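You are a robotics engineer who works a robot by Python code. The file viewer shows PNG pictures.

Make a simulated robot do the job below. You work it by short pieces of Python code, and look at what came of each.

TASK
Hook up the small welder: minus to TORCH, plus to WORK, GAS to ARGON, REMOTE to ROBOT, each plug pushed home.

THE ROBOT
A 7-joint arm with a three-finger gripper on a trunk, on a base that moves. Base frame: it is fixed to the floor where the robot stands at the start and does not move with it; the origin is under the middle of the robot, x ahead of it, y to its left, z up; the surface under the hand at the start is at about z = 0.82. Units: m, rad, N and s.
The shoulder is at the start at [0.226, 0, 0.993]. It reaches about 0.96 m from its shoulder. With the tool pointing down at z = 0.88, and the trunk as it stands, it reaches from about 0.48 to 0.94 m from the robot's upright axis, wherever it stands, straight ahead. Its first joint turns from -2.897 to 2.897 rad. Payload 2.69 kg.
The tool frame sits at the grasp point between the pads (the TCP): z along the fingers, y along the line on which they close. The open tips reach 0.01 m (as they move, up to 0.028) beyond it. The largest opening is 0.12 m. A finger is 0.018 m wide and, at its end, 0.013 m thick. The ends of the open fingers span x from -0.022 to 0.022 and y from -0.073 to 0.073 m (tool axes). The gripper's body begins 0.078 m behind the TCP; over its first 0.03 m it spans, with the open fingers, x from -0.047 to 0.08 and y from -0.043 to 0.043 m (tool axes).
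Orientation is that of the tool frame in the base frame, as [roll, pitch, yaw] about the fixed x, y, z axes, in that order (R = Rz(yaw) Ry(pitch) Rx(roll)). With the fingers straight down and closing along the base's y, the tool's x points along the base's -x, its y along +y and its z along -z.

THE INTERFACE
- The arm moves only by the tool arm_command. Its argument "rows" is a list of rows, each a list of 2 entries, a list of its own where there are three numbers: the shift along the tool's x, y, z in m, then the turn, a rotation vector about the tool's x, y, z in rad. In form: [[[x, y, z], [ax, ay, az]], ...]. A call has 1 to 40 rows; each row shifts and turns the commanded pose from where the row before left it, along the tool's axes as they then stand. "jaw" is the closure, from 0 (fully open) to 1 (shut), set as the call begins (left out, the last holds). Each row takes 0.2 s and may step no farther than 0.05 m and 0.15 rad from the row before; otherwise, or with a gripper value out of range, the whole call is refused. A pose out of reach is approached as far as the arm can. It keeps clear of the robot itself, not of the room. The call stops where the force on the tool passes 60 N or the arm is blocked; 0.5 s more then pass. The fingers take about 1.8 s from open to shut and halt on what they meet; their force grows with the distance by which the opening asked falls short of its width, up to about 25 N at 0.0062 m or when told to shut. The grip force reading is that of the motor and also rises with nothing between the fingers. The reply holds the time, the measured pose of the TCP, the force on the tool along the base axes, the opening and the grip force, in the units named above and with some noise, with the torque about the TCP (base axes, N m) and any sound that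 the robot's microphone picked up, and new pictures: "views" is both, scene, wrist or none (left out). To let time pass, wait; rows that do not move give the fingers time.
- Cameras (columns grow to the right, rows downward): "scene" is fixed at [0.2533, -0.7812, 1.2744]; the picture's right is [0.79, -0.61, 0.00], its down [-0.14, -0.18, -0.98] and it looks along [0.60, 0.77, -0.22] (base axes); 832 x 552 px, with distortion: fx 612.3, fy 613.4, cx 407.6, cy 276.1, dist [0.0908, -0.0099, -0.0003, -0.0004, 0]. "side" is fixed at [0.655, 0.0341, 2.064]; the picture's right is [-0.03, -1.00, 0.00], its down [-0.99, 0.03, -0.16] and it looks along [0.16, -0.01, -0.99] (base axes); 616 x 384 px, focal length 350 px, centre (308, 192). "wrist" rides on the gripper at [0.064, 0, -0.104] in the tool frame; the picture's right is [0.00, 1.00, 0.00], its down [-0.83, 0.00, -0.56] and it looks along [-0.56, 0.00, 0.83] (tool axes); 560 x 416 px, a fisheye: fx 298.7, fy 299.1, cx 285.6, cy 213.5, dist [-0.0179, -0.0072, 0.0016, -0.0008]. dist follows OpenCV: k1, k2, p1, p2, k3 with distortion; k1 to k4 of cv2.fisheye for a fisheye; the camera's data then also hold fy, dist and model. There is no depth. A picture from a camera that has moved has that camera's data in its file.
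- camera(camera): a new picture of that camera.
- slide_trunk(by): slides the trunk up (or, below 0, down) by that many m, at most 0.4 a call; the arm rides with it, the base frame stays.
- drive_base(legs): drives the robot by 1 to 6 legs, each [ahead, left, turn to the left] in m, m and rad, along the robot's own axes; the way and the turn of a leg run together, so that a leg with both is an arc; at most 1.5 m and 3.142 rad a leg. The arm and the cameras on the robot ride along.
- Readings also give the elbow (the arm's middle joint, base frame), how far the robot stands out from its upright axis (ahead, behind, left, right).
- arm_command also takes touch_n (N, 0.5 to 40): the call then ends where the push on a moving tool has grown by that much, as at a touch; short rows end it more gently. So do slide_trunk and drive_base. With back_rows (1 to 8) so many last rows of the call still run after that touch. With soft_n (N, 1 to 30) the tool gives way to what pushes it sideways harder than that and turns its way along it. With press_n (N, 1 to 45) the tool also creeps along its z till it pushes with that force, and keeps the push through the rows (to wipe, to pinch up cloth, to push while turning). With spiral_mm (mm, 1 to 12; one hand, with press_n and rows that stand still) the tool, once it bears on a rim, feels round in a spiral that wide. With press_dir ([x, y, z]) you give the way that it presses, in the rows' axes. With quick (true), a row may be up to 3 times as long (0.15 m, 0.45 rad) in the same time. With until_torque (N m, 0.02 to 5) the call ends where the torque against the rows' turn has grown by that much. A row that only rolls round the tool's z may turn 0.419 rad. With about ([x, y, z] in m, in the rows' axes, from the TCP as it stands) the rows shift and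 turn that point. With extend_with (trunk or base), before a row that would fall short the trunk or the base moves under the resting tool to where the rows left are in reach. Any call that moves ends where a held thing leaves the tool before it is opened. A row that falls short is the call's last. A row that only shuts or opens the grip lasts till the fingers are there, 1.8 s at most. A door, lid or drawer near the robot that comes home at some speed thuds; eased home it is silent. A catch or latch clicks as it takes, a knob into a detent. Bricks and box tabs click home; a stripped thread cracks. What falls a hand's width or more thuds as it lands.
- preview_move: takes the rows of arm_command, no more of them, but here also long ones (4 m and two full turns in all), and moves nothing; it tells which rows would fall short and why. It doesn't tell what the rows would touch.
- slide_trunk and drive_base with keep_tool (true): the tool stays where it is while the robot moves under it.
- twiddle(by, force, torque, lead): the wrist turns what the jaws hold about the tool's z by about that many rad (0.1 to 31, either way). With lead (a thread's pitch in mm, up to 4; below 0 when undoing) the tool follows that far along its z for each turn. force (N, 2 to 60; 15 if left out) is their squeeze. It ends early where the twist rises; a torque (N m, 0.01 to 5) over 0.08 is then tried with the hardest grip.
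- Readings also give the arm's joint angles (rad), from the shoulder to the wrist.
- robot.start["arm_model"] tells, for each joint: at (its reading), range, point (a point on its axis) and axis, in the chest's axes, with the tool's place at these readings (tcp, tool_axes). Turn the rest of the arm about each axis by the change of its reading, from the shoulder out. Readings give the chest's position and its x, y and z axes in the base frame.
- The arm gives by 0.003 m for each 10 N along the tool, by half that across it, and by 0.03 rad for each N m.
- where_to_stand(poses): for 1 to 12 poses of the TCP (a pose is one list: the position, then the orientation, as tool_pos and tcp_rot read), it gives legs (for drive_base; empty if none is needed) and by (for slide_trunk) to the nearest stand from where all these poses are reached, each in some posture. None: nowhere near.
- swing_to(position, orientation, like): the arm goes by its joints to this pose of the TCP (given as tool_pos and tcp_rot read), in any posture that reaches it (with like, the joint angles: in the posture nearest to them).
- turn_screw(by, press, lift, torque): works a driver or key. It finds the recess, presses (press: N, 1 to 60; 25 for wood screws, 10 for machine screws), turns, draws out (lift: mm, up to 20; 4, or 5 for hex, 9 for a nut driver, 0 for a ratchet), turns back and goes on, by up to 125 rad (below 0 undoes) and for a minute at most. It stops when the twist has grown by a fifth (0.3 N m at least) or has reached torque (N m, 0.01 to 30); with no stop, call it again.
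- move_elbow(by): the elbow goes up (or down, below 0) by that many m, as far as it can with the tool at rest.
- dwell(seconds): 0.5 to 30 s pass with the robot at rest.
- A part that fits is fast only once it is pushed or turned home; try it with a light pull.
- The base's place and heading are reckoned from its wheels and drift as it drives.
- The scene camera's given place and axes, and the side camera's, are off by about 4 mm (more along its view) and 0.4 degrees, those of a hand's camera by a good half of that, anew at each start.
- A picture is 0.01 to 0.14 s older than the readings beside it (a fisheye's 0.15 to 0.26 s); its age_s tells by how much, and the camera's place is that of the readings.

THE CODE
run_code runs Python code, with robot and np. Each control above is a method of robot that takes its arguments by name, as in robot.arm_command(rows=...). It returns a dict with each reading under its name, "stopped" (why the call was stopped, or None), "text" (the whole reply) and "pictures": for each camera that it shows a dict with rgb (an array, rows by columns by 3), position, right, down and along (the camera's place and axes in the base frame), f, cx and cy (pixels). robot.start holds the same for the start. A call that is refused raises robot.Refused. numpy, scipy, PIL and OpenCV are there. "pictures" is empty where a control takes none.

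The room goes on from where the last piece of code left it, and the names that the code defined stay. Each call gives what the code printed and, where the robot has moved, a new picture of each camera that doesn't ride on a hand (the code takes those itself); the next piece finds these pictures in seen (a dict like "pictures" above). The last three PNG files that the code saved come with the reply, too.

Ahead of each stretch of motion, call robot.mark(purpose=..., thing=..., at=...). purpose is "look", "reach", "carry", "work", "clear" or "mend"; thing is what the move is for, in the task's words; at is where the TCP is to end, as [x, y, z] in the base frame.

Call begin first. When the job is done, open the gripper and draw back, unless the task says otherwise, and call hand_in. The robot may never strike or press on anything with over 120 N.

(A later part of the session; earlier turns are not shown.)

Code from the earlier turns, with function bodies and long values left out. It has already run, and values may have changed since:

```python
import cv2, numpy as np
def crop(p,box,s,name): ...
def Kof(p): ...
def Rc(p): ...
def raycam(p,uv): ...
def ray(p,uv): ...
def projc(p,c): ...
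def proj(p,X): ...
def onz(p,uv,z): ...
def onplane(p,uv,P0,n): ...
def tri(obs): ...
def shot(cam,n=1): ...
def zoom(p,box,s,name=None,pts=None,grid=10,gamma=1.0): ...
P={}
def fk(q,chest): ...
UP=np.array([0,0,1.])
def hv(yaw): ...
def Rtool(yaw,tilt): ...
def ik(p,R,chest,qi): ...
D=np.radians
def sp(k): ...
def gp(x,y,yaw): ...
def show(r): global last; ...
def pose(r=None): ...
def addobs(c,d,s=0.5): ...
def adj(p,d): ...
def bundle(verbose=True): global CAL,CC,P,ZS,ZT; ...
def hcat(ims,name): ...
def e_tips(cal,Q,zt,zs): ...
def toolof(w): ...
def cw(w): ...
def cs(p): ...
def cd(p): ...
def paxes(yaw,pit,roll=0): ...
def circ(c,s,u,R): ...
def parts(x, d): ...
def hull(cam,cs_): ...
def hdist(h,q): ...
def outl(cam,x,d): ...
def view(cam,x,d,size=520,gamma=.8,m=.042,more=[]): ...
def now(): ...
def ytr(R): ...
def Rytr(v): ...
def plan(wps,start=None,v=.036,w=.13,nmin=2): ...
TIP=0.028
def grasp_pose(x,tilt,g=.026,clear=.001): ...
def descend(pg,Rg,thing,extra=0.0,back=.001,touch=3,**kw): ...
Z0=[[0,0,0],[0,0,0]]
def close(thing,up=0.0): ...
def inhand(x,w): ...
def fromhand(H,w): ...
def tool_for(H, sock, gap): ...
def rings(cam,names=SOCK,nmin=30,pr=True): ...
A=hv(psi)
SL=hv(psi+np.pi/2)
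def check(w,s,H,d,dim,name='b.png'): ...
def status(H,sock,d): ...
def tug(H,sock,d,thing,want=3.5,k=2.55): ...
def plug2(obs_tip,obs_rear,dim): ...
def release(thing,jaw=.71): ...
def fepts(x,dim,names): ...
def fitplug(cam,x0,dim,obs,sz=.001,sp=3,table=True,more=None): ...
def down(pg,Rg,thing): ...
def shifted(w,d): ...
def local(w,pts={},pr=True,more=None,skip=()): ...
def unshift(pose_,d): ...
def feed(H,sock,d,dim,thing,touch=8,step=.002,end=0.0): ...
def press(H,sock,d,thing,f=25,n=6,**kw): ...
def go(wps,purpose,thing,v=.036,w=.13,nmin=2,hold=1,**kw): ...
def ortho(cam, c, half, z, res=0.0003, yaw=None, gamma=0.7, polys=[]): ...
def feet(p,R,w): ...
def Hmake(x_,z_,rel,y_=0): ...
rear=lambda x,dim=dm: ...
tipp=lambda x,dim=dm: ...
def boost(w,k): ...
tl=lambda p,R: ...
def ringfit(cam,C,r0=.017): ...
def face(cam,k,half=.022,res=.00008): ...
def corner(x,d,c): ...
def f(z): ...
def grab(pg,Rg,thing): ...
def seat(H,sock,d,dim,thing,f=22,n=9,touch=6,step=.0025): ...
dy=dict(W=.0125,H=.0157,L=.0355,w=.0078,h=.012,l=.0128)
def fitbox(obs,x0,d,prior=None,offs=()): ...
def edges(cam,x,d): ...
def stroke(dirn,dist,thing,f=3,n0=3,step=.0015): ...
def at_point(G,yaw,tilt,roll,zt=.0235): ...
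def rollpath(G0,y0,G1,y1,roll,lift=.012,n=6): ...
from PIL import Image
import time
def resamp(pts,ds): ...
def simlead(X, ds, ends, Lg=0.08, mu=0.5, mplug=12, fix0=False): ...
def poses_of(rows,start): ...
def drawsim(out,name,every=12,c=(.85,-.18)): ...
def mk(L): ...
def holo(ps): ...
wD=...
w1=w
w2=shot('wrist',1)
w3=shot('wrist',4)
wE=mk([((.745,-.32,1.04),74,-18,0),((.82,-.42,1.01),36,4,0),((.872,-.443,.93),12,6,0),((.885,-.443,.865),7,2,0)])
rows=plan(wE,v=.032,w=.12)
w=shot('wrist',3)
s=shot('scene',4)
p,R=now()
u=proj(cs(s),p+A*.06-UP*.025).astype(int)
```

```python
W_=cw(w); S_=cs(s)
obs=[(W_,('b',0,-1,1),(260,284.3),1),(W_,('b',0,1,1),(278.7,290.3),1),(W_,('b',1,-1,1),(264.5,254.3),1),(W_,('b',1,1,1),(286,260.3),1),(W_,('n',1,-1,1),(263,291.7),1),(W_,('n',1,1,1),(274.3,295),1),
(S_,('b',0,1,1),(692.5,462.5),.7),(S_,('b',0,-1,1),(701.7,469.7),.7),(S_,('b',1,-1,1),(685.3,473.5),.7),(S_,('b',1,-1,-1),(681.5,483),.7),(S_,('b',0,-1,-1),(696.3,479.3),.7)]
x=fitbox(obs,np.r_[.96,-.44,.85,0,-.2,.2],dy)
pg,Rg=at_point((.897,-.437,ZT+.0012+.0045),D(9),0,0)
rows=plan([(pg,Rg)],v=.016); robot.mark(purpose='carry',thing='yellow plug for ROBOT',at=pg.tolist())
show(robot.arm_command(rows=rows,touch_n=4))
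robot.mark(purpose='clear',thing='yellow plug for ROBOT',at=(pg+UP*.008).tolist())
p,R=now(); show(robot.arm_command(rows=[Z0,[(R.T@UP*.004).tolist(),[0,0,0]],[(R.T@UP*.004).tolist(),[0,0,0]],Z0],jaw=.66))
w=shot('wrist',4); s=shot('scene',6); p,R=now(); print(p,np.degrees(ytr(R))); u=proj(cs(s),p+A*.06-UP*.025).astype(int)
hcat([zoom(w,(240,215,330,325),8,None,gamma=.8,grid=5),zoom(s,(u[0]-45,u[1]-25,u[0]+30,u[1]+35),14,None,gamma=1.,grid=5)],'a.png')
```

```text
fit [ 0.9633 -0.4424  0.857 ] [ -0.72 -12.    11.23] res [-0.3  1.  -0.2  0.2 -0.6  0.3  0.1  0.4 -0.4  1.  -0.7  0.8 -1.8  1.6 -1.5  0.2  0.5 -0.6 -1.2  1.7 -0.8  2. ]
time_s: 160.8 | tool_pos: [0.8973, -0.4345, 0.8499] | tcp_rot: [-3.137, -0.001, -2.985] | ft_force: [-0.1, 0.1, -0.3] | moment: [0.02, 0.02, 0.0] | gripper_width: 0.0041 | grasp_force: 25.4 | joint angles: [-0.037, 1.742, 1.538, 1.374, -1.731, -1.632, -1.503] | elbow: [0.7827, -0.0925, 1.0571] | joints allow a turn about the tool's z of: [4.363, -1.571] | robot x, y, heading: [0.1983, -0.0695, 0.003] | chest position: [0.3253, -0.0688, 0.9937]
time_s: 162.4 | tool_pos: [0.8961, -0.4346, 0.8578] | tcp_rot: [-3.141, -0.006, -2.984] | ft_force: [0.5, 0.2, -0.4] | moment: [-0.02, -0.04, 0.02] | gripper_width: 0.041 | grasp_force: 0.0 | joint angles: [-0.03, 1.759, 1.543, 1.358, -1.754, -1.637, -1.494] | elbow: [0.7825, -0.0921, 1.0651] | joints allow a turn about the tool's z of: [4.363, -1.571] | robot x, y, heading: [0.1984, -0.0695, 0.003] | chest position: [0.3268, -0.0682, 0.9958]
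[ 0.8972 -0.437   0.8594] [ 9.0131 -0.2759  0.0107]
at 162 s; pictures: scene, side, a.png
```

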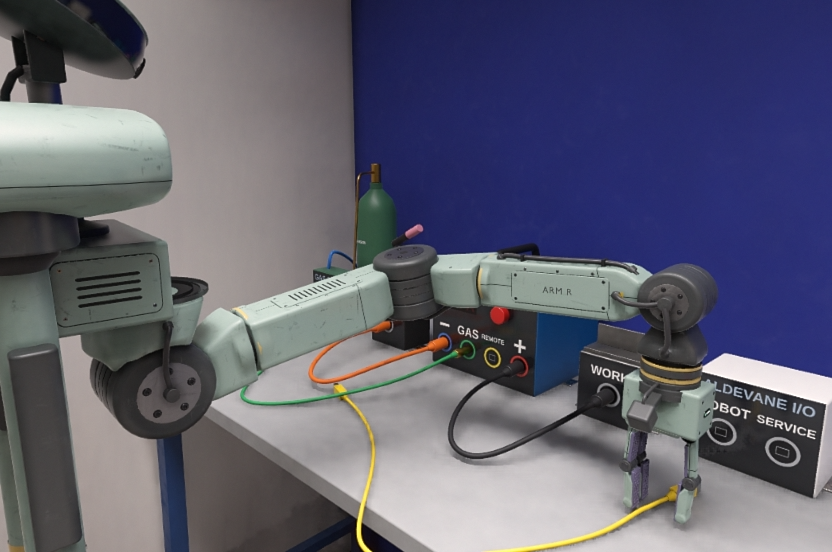

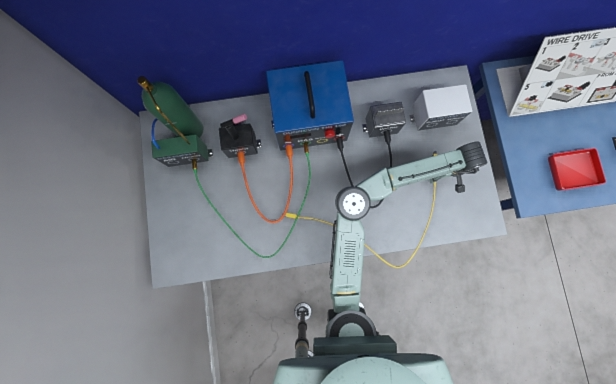

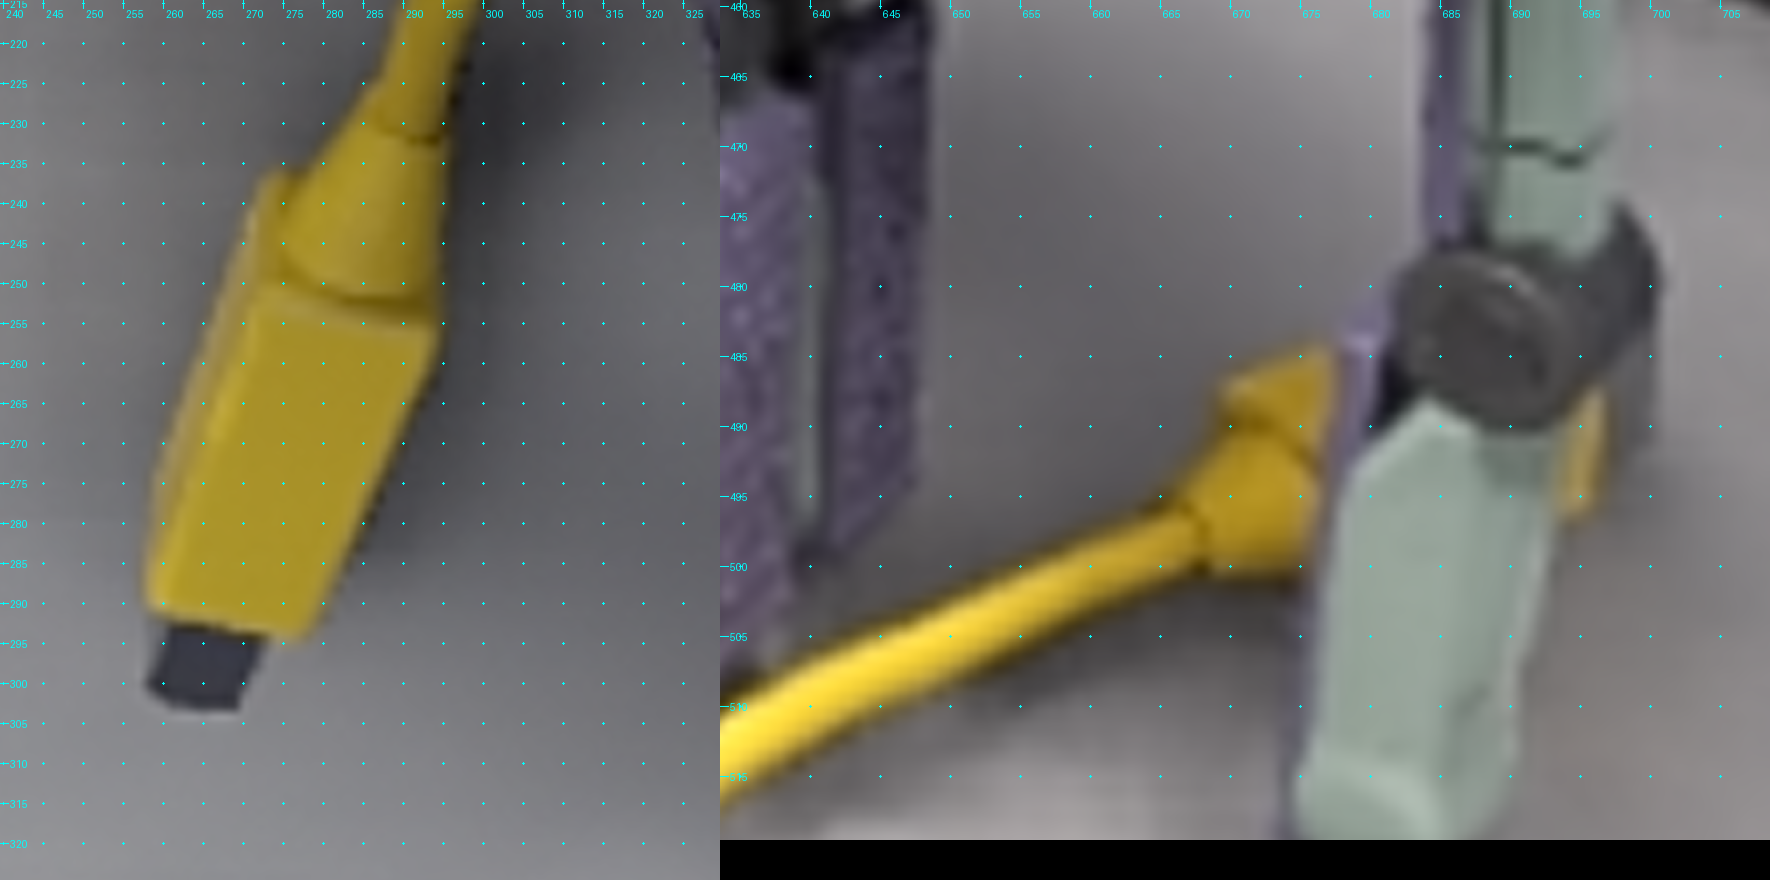

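```python
W_=cw(w); S_=cs(s)
obs=[(W_,('b',0,-1,1),(258.3,291.3),1),(W_,('b',0,1,1),(277.7,295.2),1),(W_,('b',1,-1,1),(270.7,252.5),1),(W_,('b',1,1,1),(295,257),1),(W_,('b',1,-1,-1),(272.3,235.7),1),(W_,('n',1,-1,1),(257.7,301.5),1),(W_,('n',1,1,1),(269.3,303.7),1),
(S_,('b',1,1,1),(669.3,487.3),2)]
flat=lambda hh:(lambda z:np.array([(z[2]-ZT-hh/2)/.001,z[4]/.01,z[5]/.01]))
xF=fitbox(obs,np.r_[.97,-.44,.828,0,0,0],dy,flat(dy['H']))
def beside(x,gapL,tip,wd=.041,g=.019,W=dy['W']):
    a=hv(x[3]); sl=hv(x[3]+np.pi/2); q=x[:3]-a*g+sl*(W/2+gapL-wd/2); q[2]=ZT+TIP+tip; return q,Rtool(x[3],0)
p1,R1=beside(xF,.004,.0105); p0,R0=now(); print(p0,p1)
pm,Rm=beside(xF,.008,.0105,g=.052)
go([(pm,Rtool(xF[3]+D(3),0)),(p1,R1)],'reach','yellow plug for ROBOT, to tip it onto its wide side',v=.02,w=.1)
w=shot('wrist',4); s=shot('scene',6); p,R=now(); u=proj(cs(s),p-UP*.025).astype(int)
hcat([zoom(w,(215,120,365,270),6,None,gamma=.8,pts=[proj(cw(w),f) for f in feet(p,R,.041)]+edges(cw(w),xF,dy)),zoom(s,(u[0]-45,u[1]-30,u[0]+30,u[1]+25),14,None,gamma=1.,grid=5,pts=[proj(cs(s),f) for f in feet(p,R,.041)]+outl(cs(s),xF,dy))],'a.png')
```

```text
fit [ 0.9784 -0.4351  0.8274] [-6.58 -0.49 -0.09] res [ 0.   0.6 -0.4  0.4  1.2 -0.6 -1.7 -0.5  0.6 -1.   0.2  0.8 -0.1  0.8  0.3 -0.5 -0.7 -0.9 -0.2]
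[ 0.8972 -0.437   0.8594] [ 0.9583 -0.4431  0.8588]
time_s: 163.8 | tool_pos: [0.957, -0.4414, 0.8574] | tcp_rot: [-3.136, 0.004, 3.026] | ft_force: [0.6, 0.6, -0.7] | moment: [0.0, -0.03, 0.03] | gripper_width: 0.041 | grasp_force: 0.1 | joint angles: [0.065, 1.724, 1.538, 1.077, -1.689, -1.669, -1.035] | elbow: [0.78, -0.1266, 1.0514] | joints allow a turn about the tool's z of: [4.014, -1.92] | robot x, y, heading: [0.1983, -0.0695, 0.003] | chest position: [0.3268, -0.0683, 0.9958]
7 rows; now [ 0.9576 -0.4408  0.8575] [-6.54  0.12 -0.19] err mm [-0.8  2.3 -1.2] deg [ 0.04  0.12 -0.19]
at 164 s; pictures: scene, side, a.png
```

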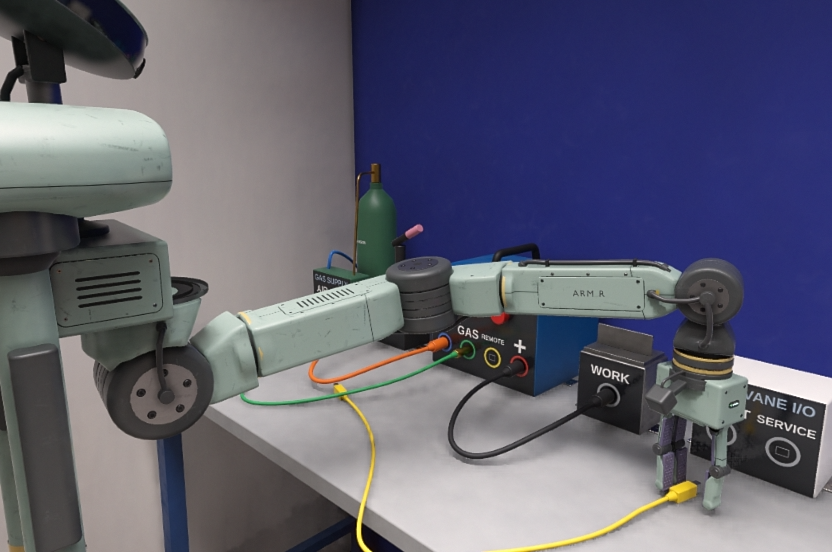

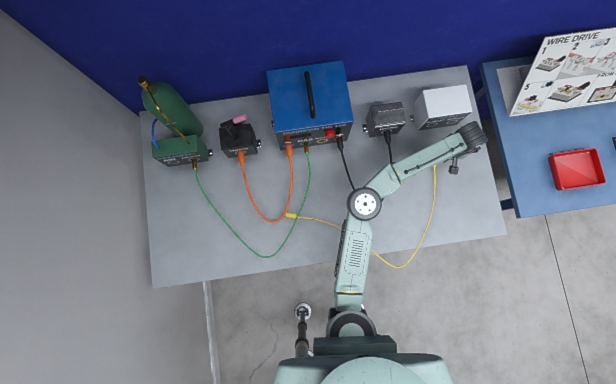

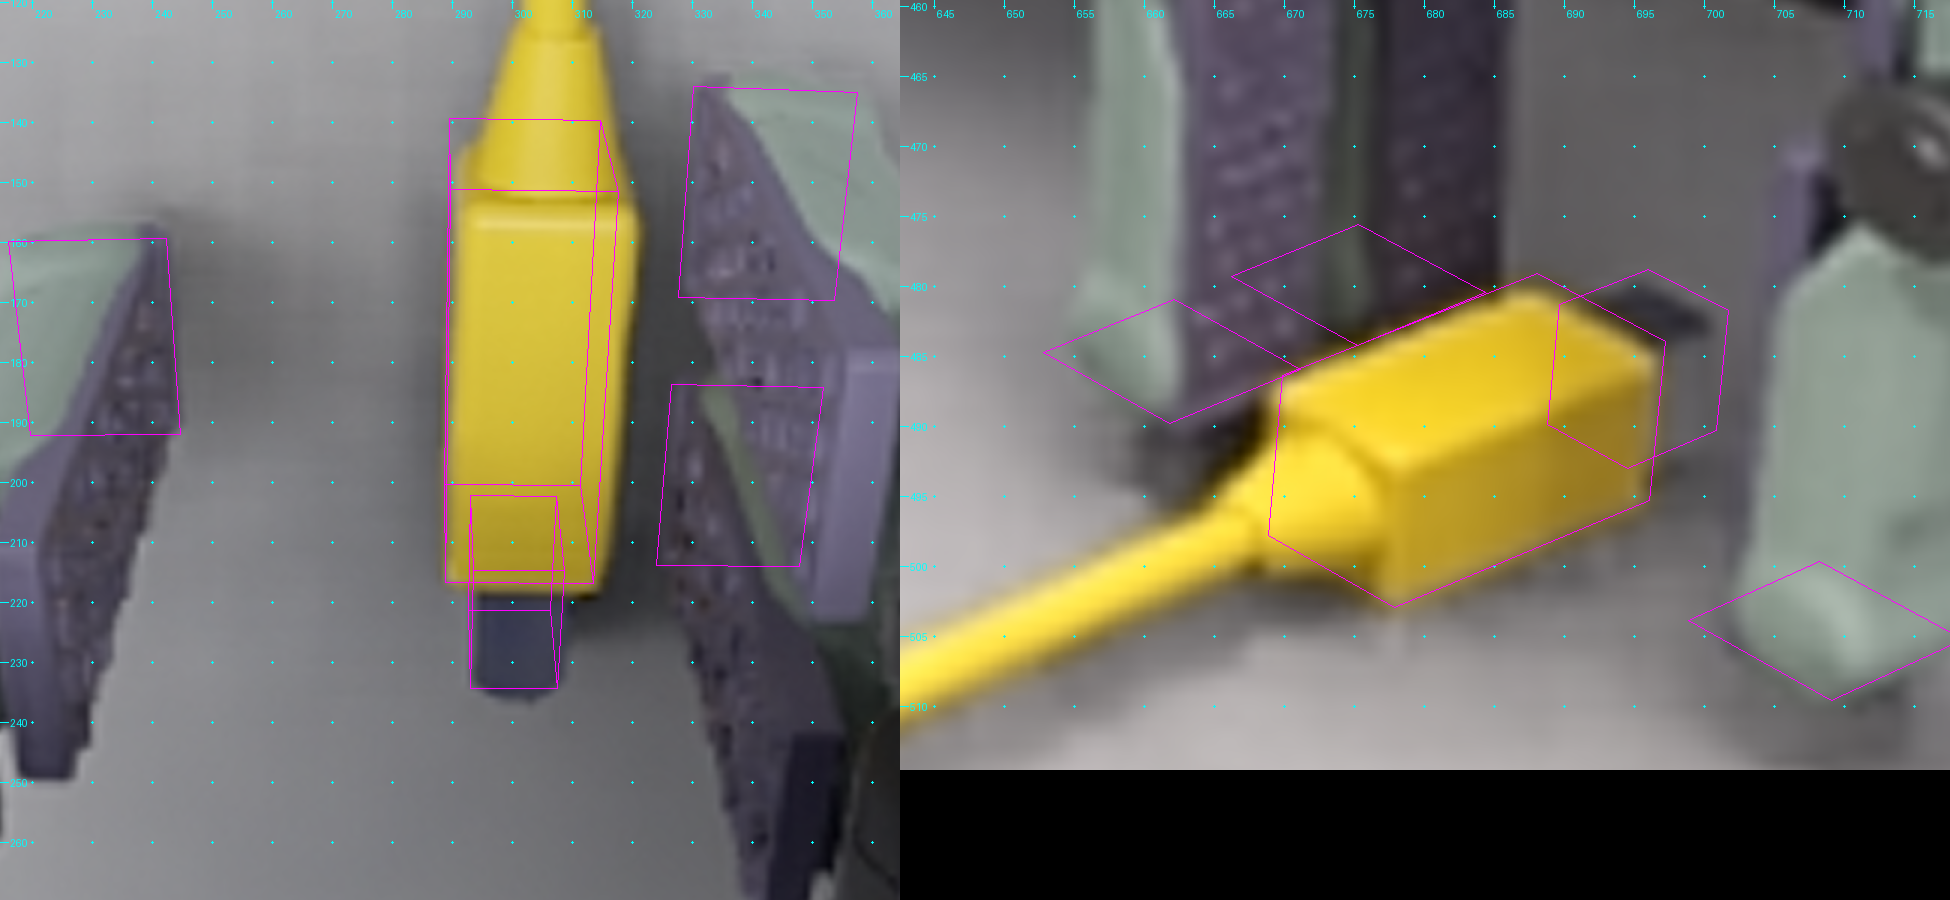

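```python
steps=[(.005,.0022),(.003,.0016),(.003,.0014),(.004,.0013),(.004,.0006),(.004,0.0)]
p,R=now(); robot.mark(purpose='work',thing='yellow plug for ROBOT, tipped onto its wide side',at=(p-R[:,1]*.023+UP*.007).tolist())
show(robot.arm_command(rows=[[[0,-a,-b],[0,0,0]] for a,b in steps]+[Z0]))
w=shot('wrist',4); s=shot('scene',6); p,R=now(); u=proj(cs(s),p-UP*.025).astype(int)
hcat([zoom(w,(215,120,365,270),6,None,gamma=.8),zoom(s,(u[0]-55,u[1]-30,u[0]+20,u[1]+25),14,None,gamma=1.,grid=5)],'a.png')
```

```text
time_s: 165.5 | tool_pos: [0.9555, -0.4639, 0.8641] | tcp_rot: [-3.136, 0.006, 3.027] | ft_force: [0.0, -0.4, 0.3] | moment: [-0.01, -0.01, 0.02] | gripper_width: 0.041 | grasp_force: 0.1 | joint angles: [0.138, 1.745, 1.559, 0.993, -1.707, -1.67, -1.025] | elbow: [0.7731, -0.1526, 1.0594] | joints allow a turn about the tool's z of: [4.014, -1.92] | robot x, y, heading: [0.1983, -0.0695, 0.003] | chest position: [0.3268, -0.0682, 0.9955]
at 166 s; pictures: scene, side, a.png
```

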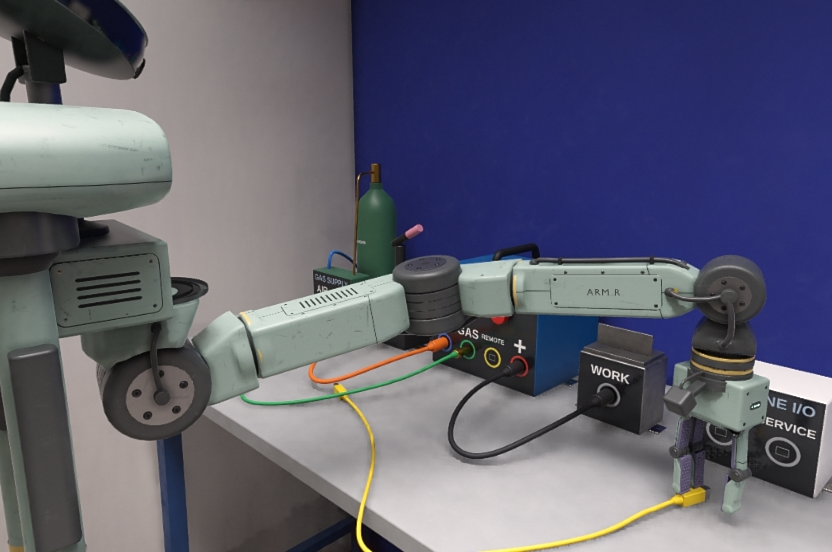

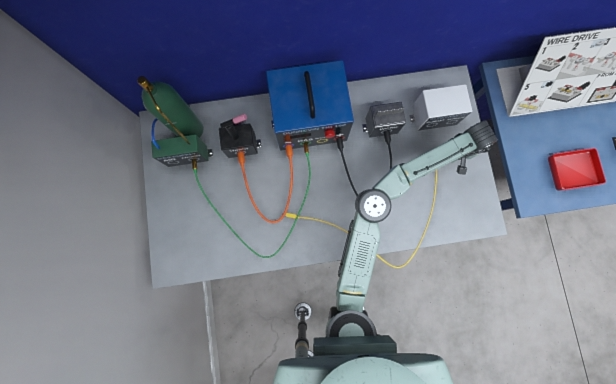

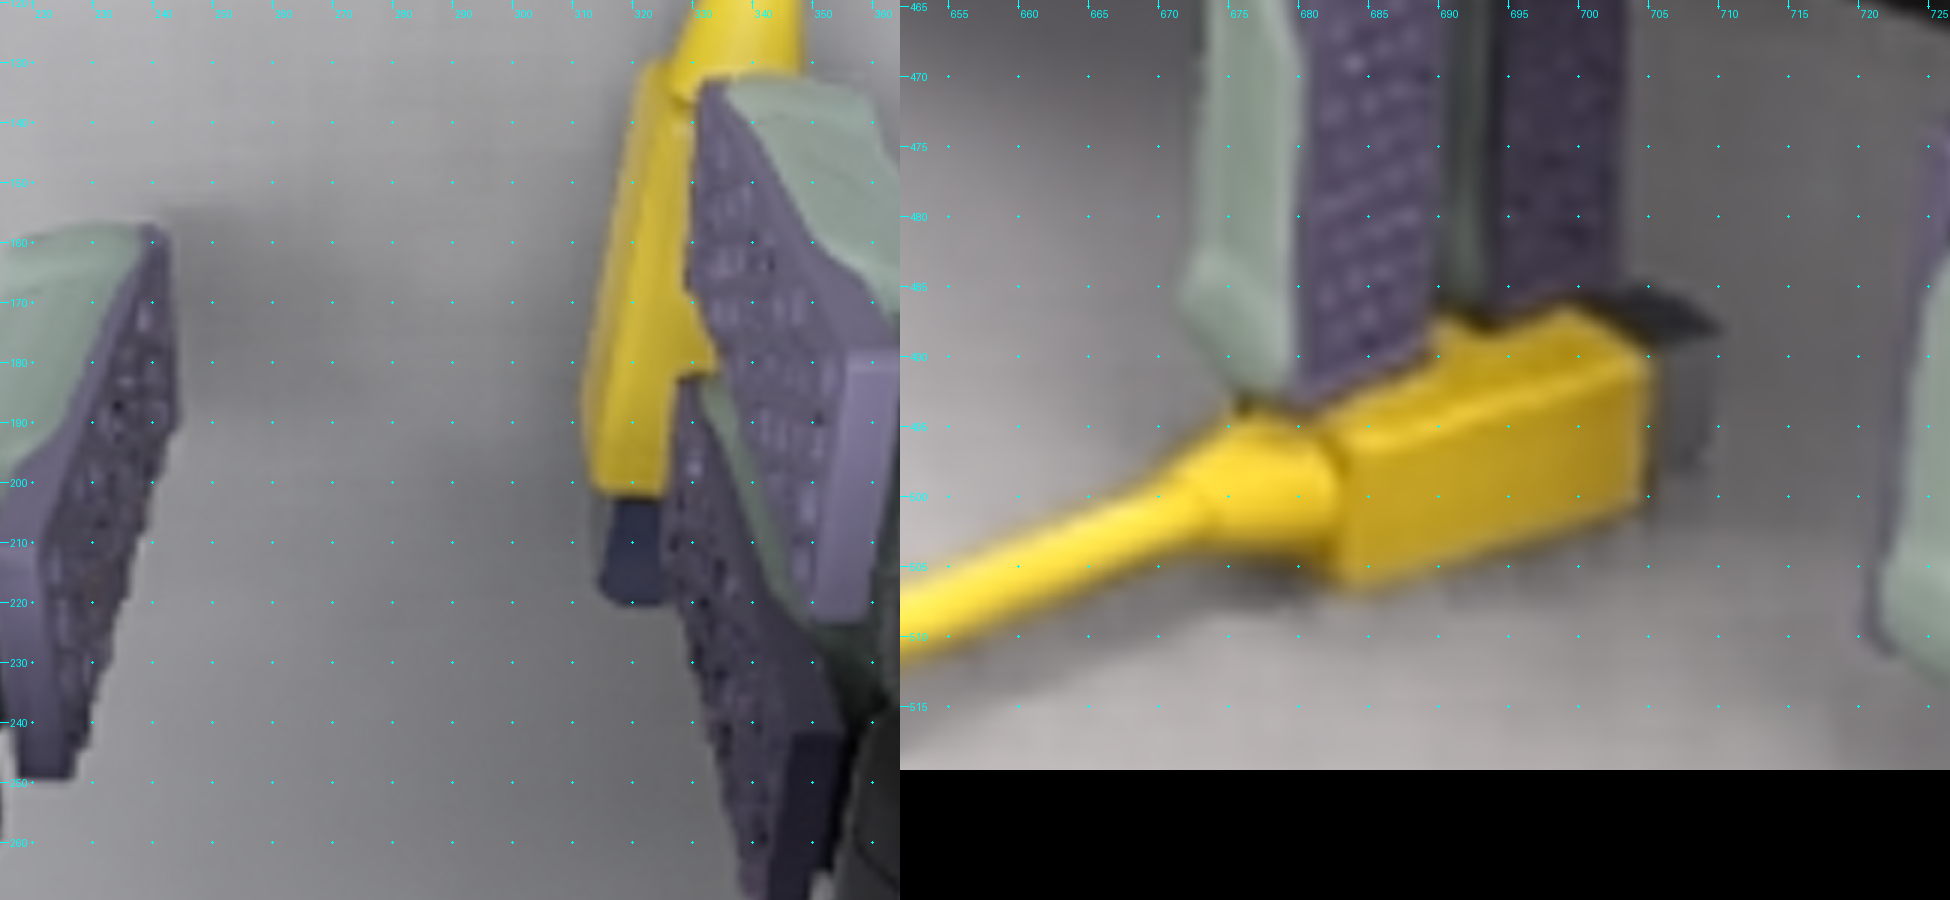

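```python
W_=cw(w); S_=cs(s)
obs=[(W_,('b',0,-1,1),(313.3,202.5),.7),(W_,('b',1,-1,1),(324.5,138),1.5),(W_,('b',1,-1,-1),(322.0,129.3),.7),(W_,('b',0,-1,-1),(311.5,187),1.5),(W_,('n',1,-1,1),(315.5,220.7),1)]
xF=fitbox(obs,xF,dy,flat(dy['H'])); print(inhand(xF,w))
obs2=[(S_,('b',0,-1,1),(705.7,490),.7),(S_,('b',0,-1,-1),(704.9,501.2),.7),(S_,('b',1,-1,-1),(683,507.5),.7),(S_,('b',1,-1,1),(684,496.5),.7),(S_,('b',0,1,1),(699.3,486),.7)]
x2=fitbox(obs2,xF,dy,flat(dy['H']))
p,R=now(); print(p,np.degrees(ytr(R)))
lines=[proj(S_,np.array([P['robot']+SL*t+UP*(z-P['robot'][2]) for t in (.04,-.12)])) for z in (.93,.94,.95,.96)]
hcat([zoom(w,(280,100,365,240),7,None,gamma=.8,pts=edges(W_,xF,dy)+[proj(W_,f) for f in feet(p,R,.041)]),zoom(s,(680,340,832,510),6,None,gamma=.8,pts=lines)],'a.png')
```

```text
fit [ 0.9756 -0.4458  0.8275] [-12.16  -0.     0.13] res [ 0.9  0.3  0.4  0.4 -0.4 -1.1  0.2  0.7 -1.3  0.3 -0.6 -0.   0.2]
(array([-0.0168,  0.0212,  0.0376]), array([[-0.9949, -0.1004, -0.0067],
       [-0.1004,  0.9949, -0.0053],
       [ 0.0072, -0.0046, -1.    ]]))
fit [ 0.9735 -0.4497  0.828 ] [-15.4    0.07   0.04] res [ 1.   0.6  0.6  1.  -0.1  0.3 -0.  -0.7 -1.8 -1.4 -0.1  0.1  0.1]
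[ 0.9563 -0.4649  0.865 ] [-6.4006  0.3956 -0.1721]
at 166 s; pictures: a.png
```

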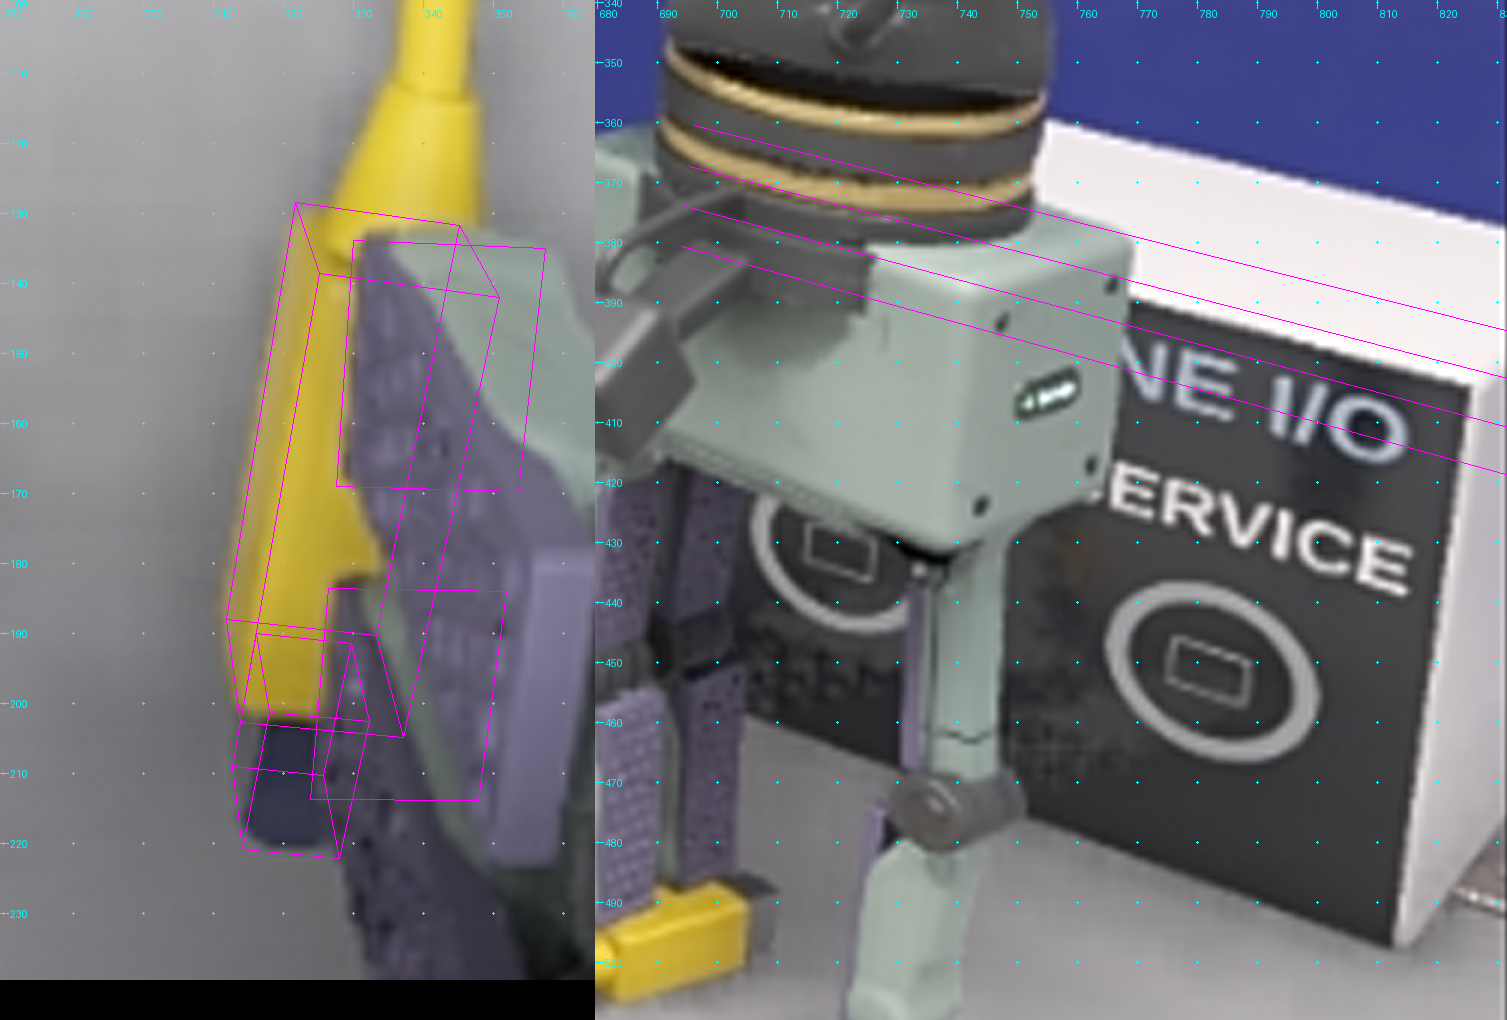

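```python
WD=.0185
def Aedge(x,lat,h,roll,g=.027,tilt=0,wd=WD):  # pose with the pair's pad edge lat left of the plug axis, h over the table
    R=Rytr([x[3],tilt,roll]); E=x[:3]-hv(x[3])*g+hv(x[3]+np.pi/2)*lat; E[2]=ZT+h
    return E-R@np.array([0,wd/2,TIP]),R
xF[3]=D(-12.5)
go([Aedge(xF,-.004,.0215,D(9),g=.022),Aedge(xF,.00325,.0180,D(18))],'reach','yellow plug for ROBOT, to roll it onto its wide side',v=.012,w=.09,jaw=1-WD/.12)
w=shot('wrist',4); s=shot('scene',6); p,R=now(); u=proj(cs(s),xF[:3]).astype(int); wd=last['gripper_width']
def look2(x=None,name='a.png',d_=None):
    global w,s
    w=shot('wrist',4); s=shot('scene',6); p,R=toolof(w); u=proj(cs(s),p+R[:,2]*TIP).astype(int); wd=last['gripper_width']; d_=d_ or dy
    hcat([zoom(w,(235,115,345,265),7,None,gamma=.7,grid=5,pts=[proj(cw(w),f) for f in feet(p,R,wd)]+(edges(cw(w),x,d_) if x is not None else [])),zoom(s,(u[0]-35,u[1]-28,u[0]+35,u[1]+25),15,None,gamma=.8,grid=5)],name)
look2()
```

```text
time_s: 167.1 | tool_pos: [0.945, -0.4537, 0.8621] | tcp_rot: [2.826, -0.003, 2.919] | ft_force: [0.8, 0.0, -0.1] | moment: [-0.02, -0.03, 0.0] | gripper_width: 0.0178 | grasp_force: 0.1 | joint angles: [0.309, 1.77, 1.689, 0.85, -1.604, -1.869, -0.897] | elbow: [0.7508, -0.2089, 1.0626] | joints allow a turn about the tool's z of: [3.84, -2.094] | robot x, y, heading: [0.1984, -0.0695, 0.003] | chest position: [0.3268, -0.0682, 0.9955]
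7 rows; now [ 0.9462 -0.4535  0.8636] [-12.76   0.    18.19] err mm [0.  0.4 1.6] deg [-0.26  0.    0.19]
at 167 s; pictures: scene, side, a.png
```

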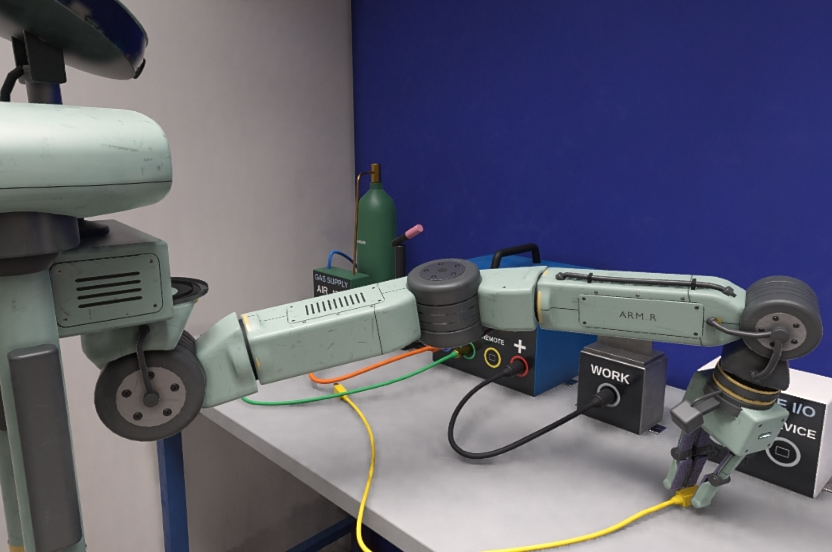

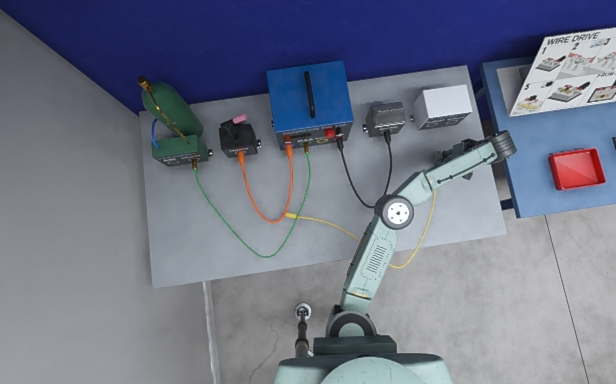

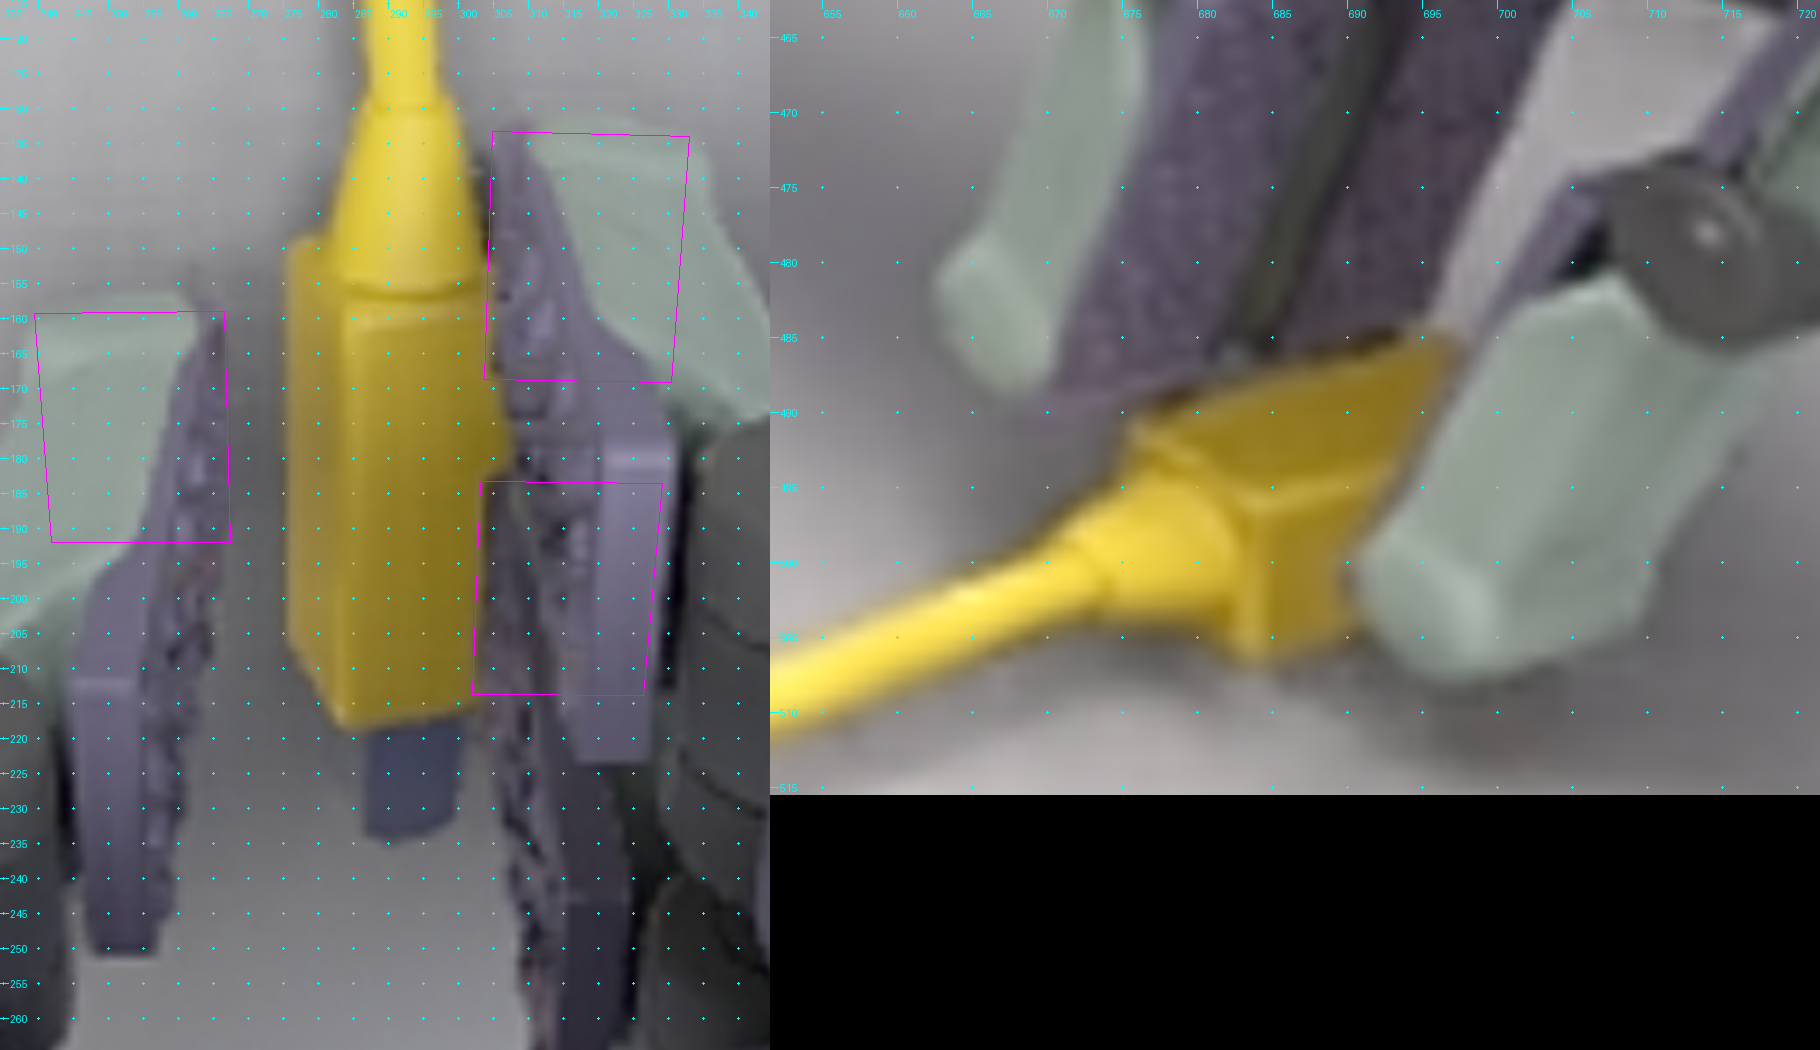

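```python
W_=cw(w)
obs=[(W_,('b',0,-1,1),(283.0,219.3),.7),(W_,('b',1,-1,1),(283.7,161),.7),(W_,('b',1,-1,-1),(275.2,148.3),.7),(W_,('b',0,-1,-1),(275.3,206.5),1),(W_,('n',1,-1,1),(289.5,235.3),1.2),(W_,('n',1,1,1),(300.5,233),1.5)]
xF=fitbox(obs,xF,dy,flat(dy['H'])); p,R=toolof(w); wd=last['gripper_width']
a,sl,_=paxes(xF[3],0)
for xx in (-.022,0,.008):
    E=p+R@np.array([xx,wd/2,TIP]); print('behind shoulder',round(-(E-xF[:3])@a*1e3,1),'c',round((dy['W']/2-(E-xF[:3])@sl)*1e3,2),'over top',round((E[2]-xF[2]-dy['H']/2)*1e3,2))
look2(xF)
```

```text
fit [ 0.9763 -0.4448  0.8272] [-12.29  -0.3    0.12] res [ 1.6  1.6  0.1 -1.6 -0.7  0.4  0.6 -0.9 -2.   0.7 -0.4  0.3 -0.9 -0.5  0.2]
behind shoulder 5.5 c 4.08 over top 4.72
behind shoulder 27.5 c 3.9 over top 4.72
behind shoulder 35.5 c 3.84 over top 4.72
at 167 s; pictures: a.png
```

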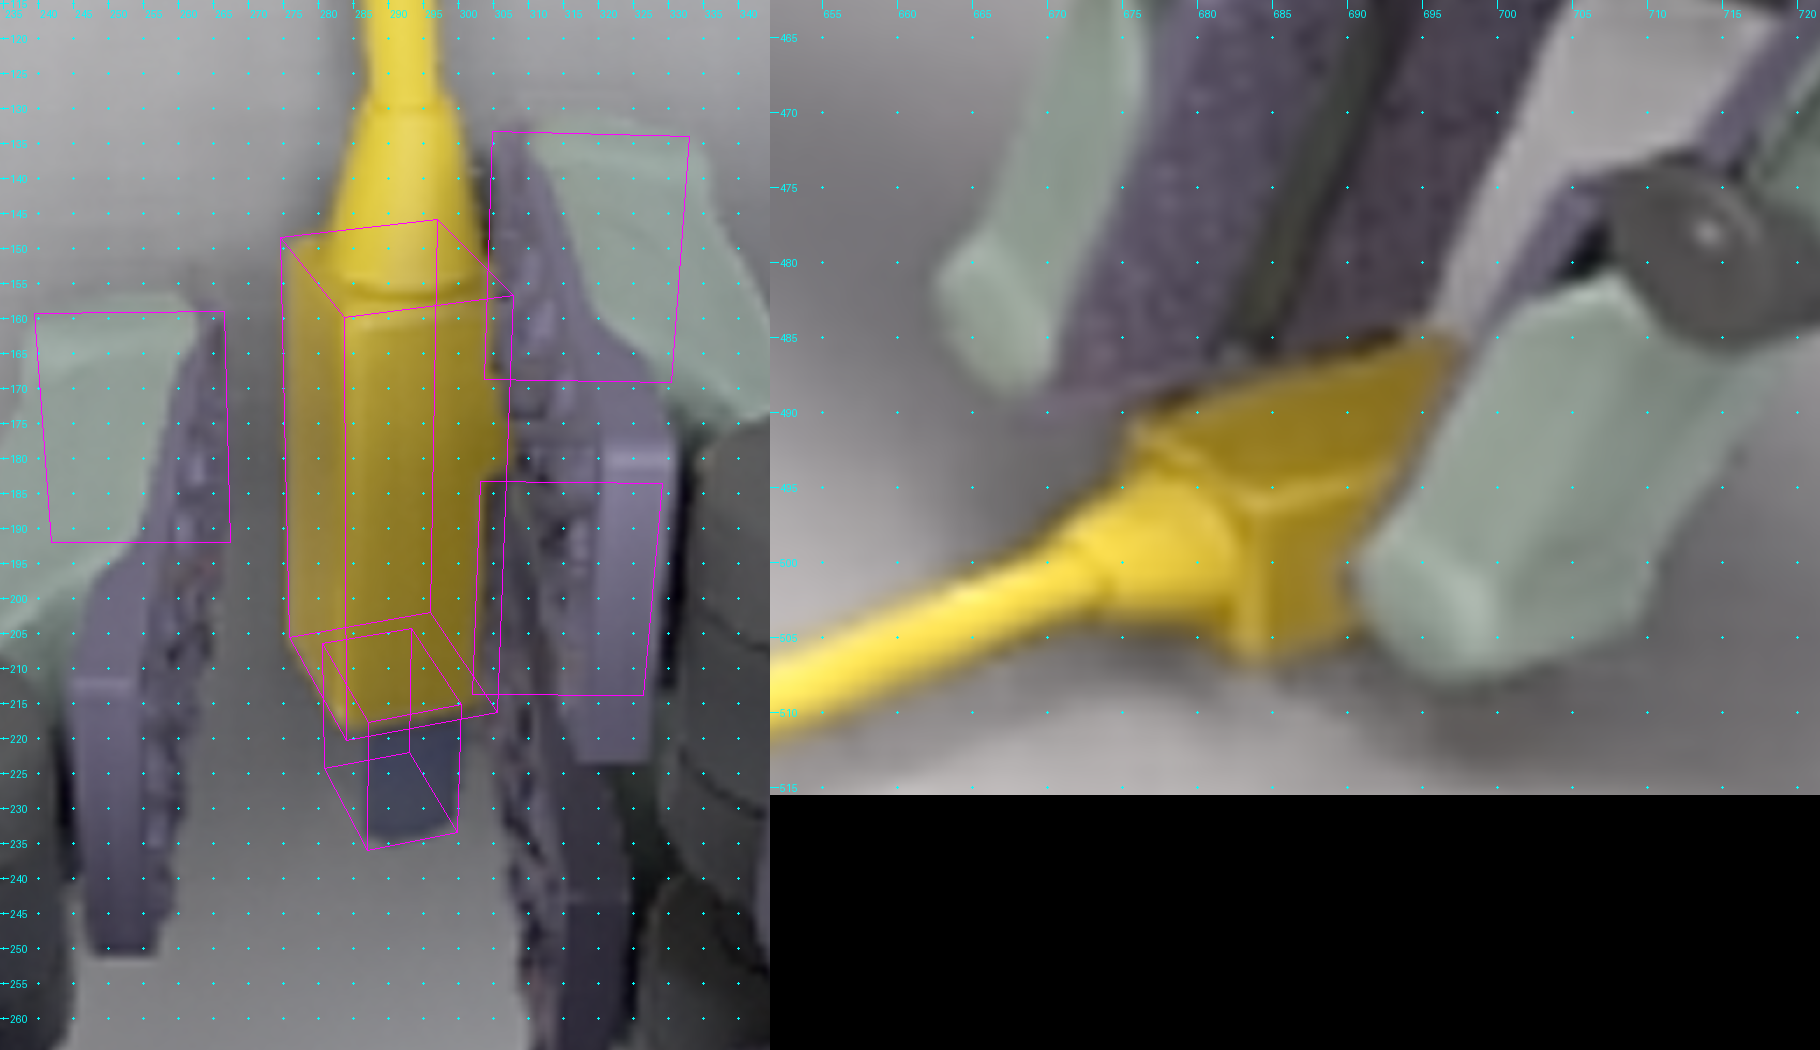

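```python
def wrows(R,L,sl): return [[(R.T@(sl*a_+UP*b_)*1e-3).tolist(),[0,0,0]] for a_,b_ in L]
TH='yellow plug for ROBOT, rolled onto its wide side'
p0,R=now(); z0=last['tool_pos'][2]; robot.mark(purpose='work',thing=TH,at=(p0-UP*.005+sl*.008).tolist())
r=show(robot.arm_command(rows=wrows(R,[(.3,-1.5)]+[(0,-.8)]*7,sl),touch_n=2.5))
fz=r['ft_force'][2]; print('dz',r['tool_pos'][2]-z0)
if r['stopped'] and 1.5<fz<9:
    show(robot.arm_command(rows=wrows(R,[(2,0),(2,0),(2,-.2),(2,-.5)],sl)+[Z0]*2))
look2()
```

```text
time_s: 168.6 | tool_pos: [0.9449, -0.453, 0.8592] | tcp_rot: [2.826, -0.001, 2.919] | ft_force: [0.1, 0.3, 0.1] | moment: [0.01, -0.01, 0.0] | gripper_width: 0.0178 | grasp_force: 0.0 | joint angles: [0.305, 1.765, 1.688, 0.859, -1.6, -1.866, -0.904] | elbow: [0.7534, -0.2073, 1.0606] | joints allow a turn about the tool's z of: [3.84, -2.094] | robot x, y, heading: [0.1983, -0.0695, 0.003] | chest position: [0.3267, -0.0682, 0.9955] | stopped in row 5: the force on the tool changed by as much as was asked; the commanded pose now lies on the row's line, as far along as the tool got
dz -0.0029000000000000137
at 169 s; pictures: scene, side, a.png
```

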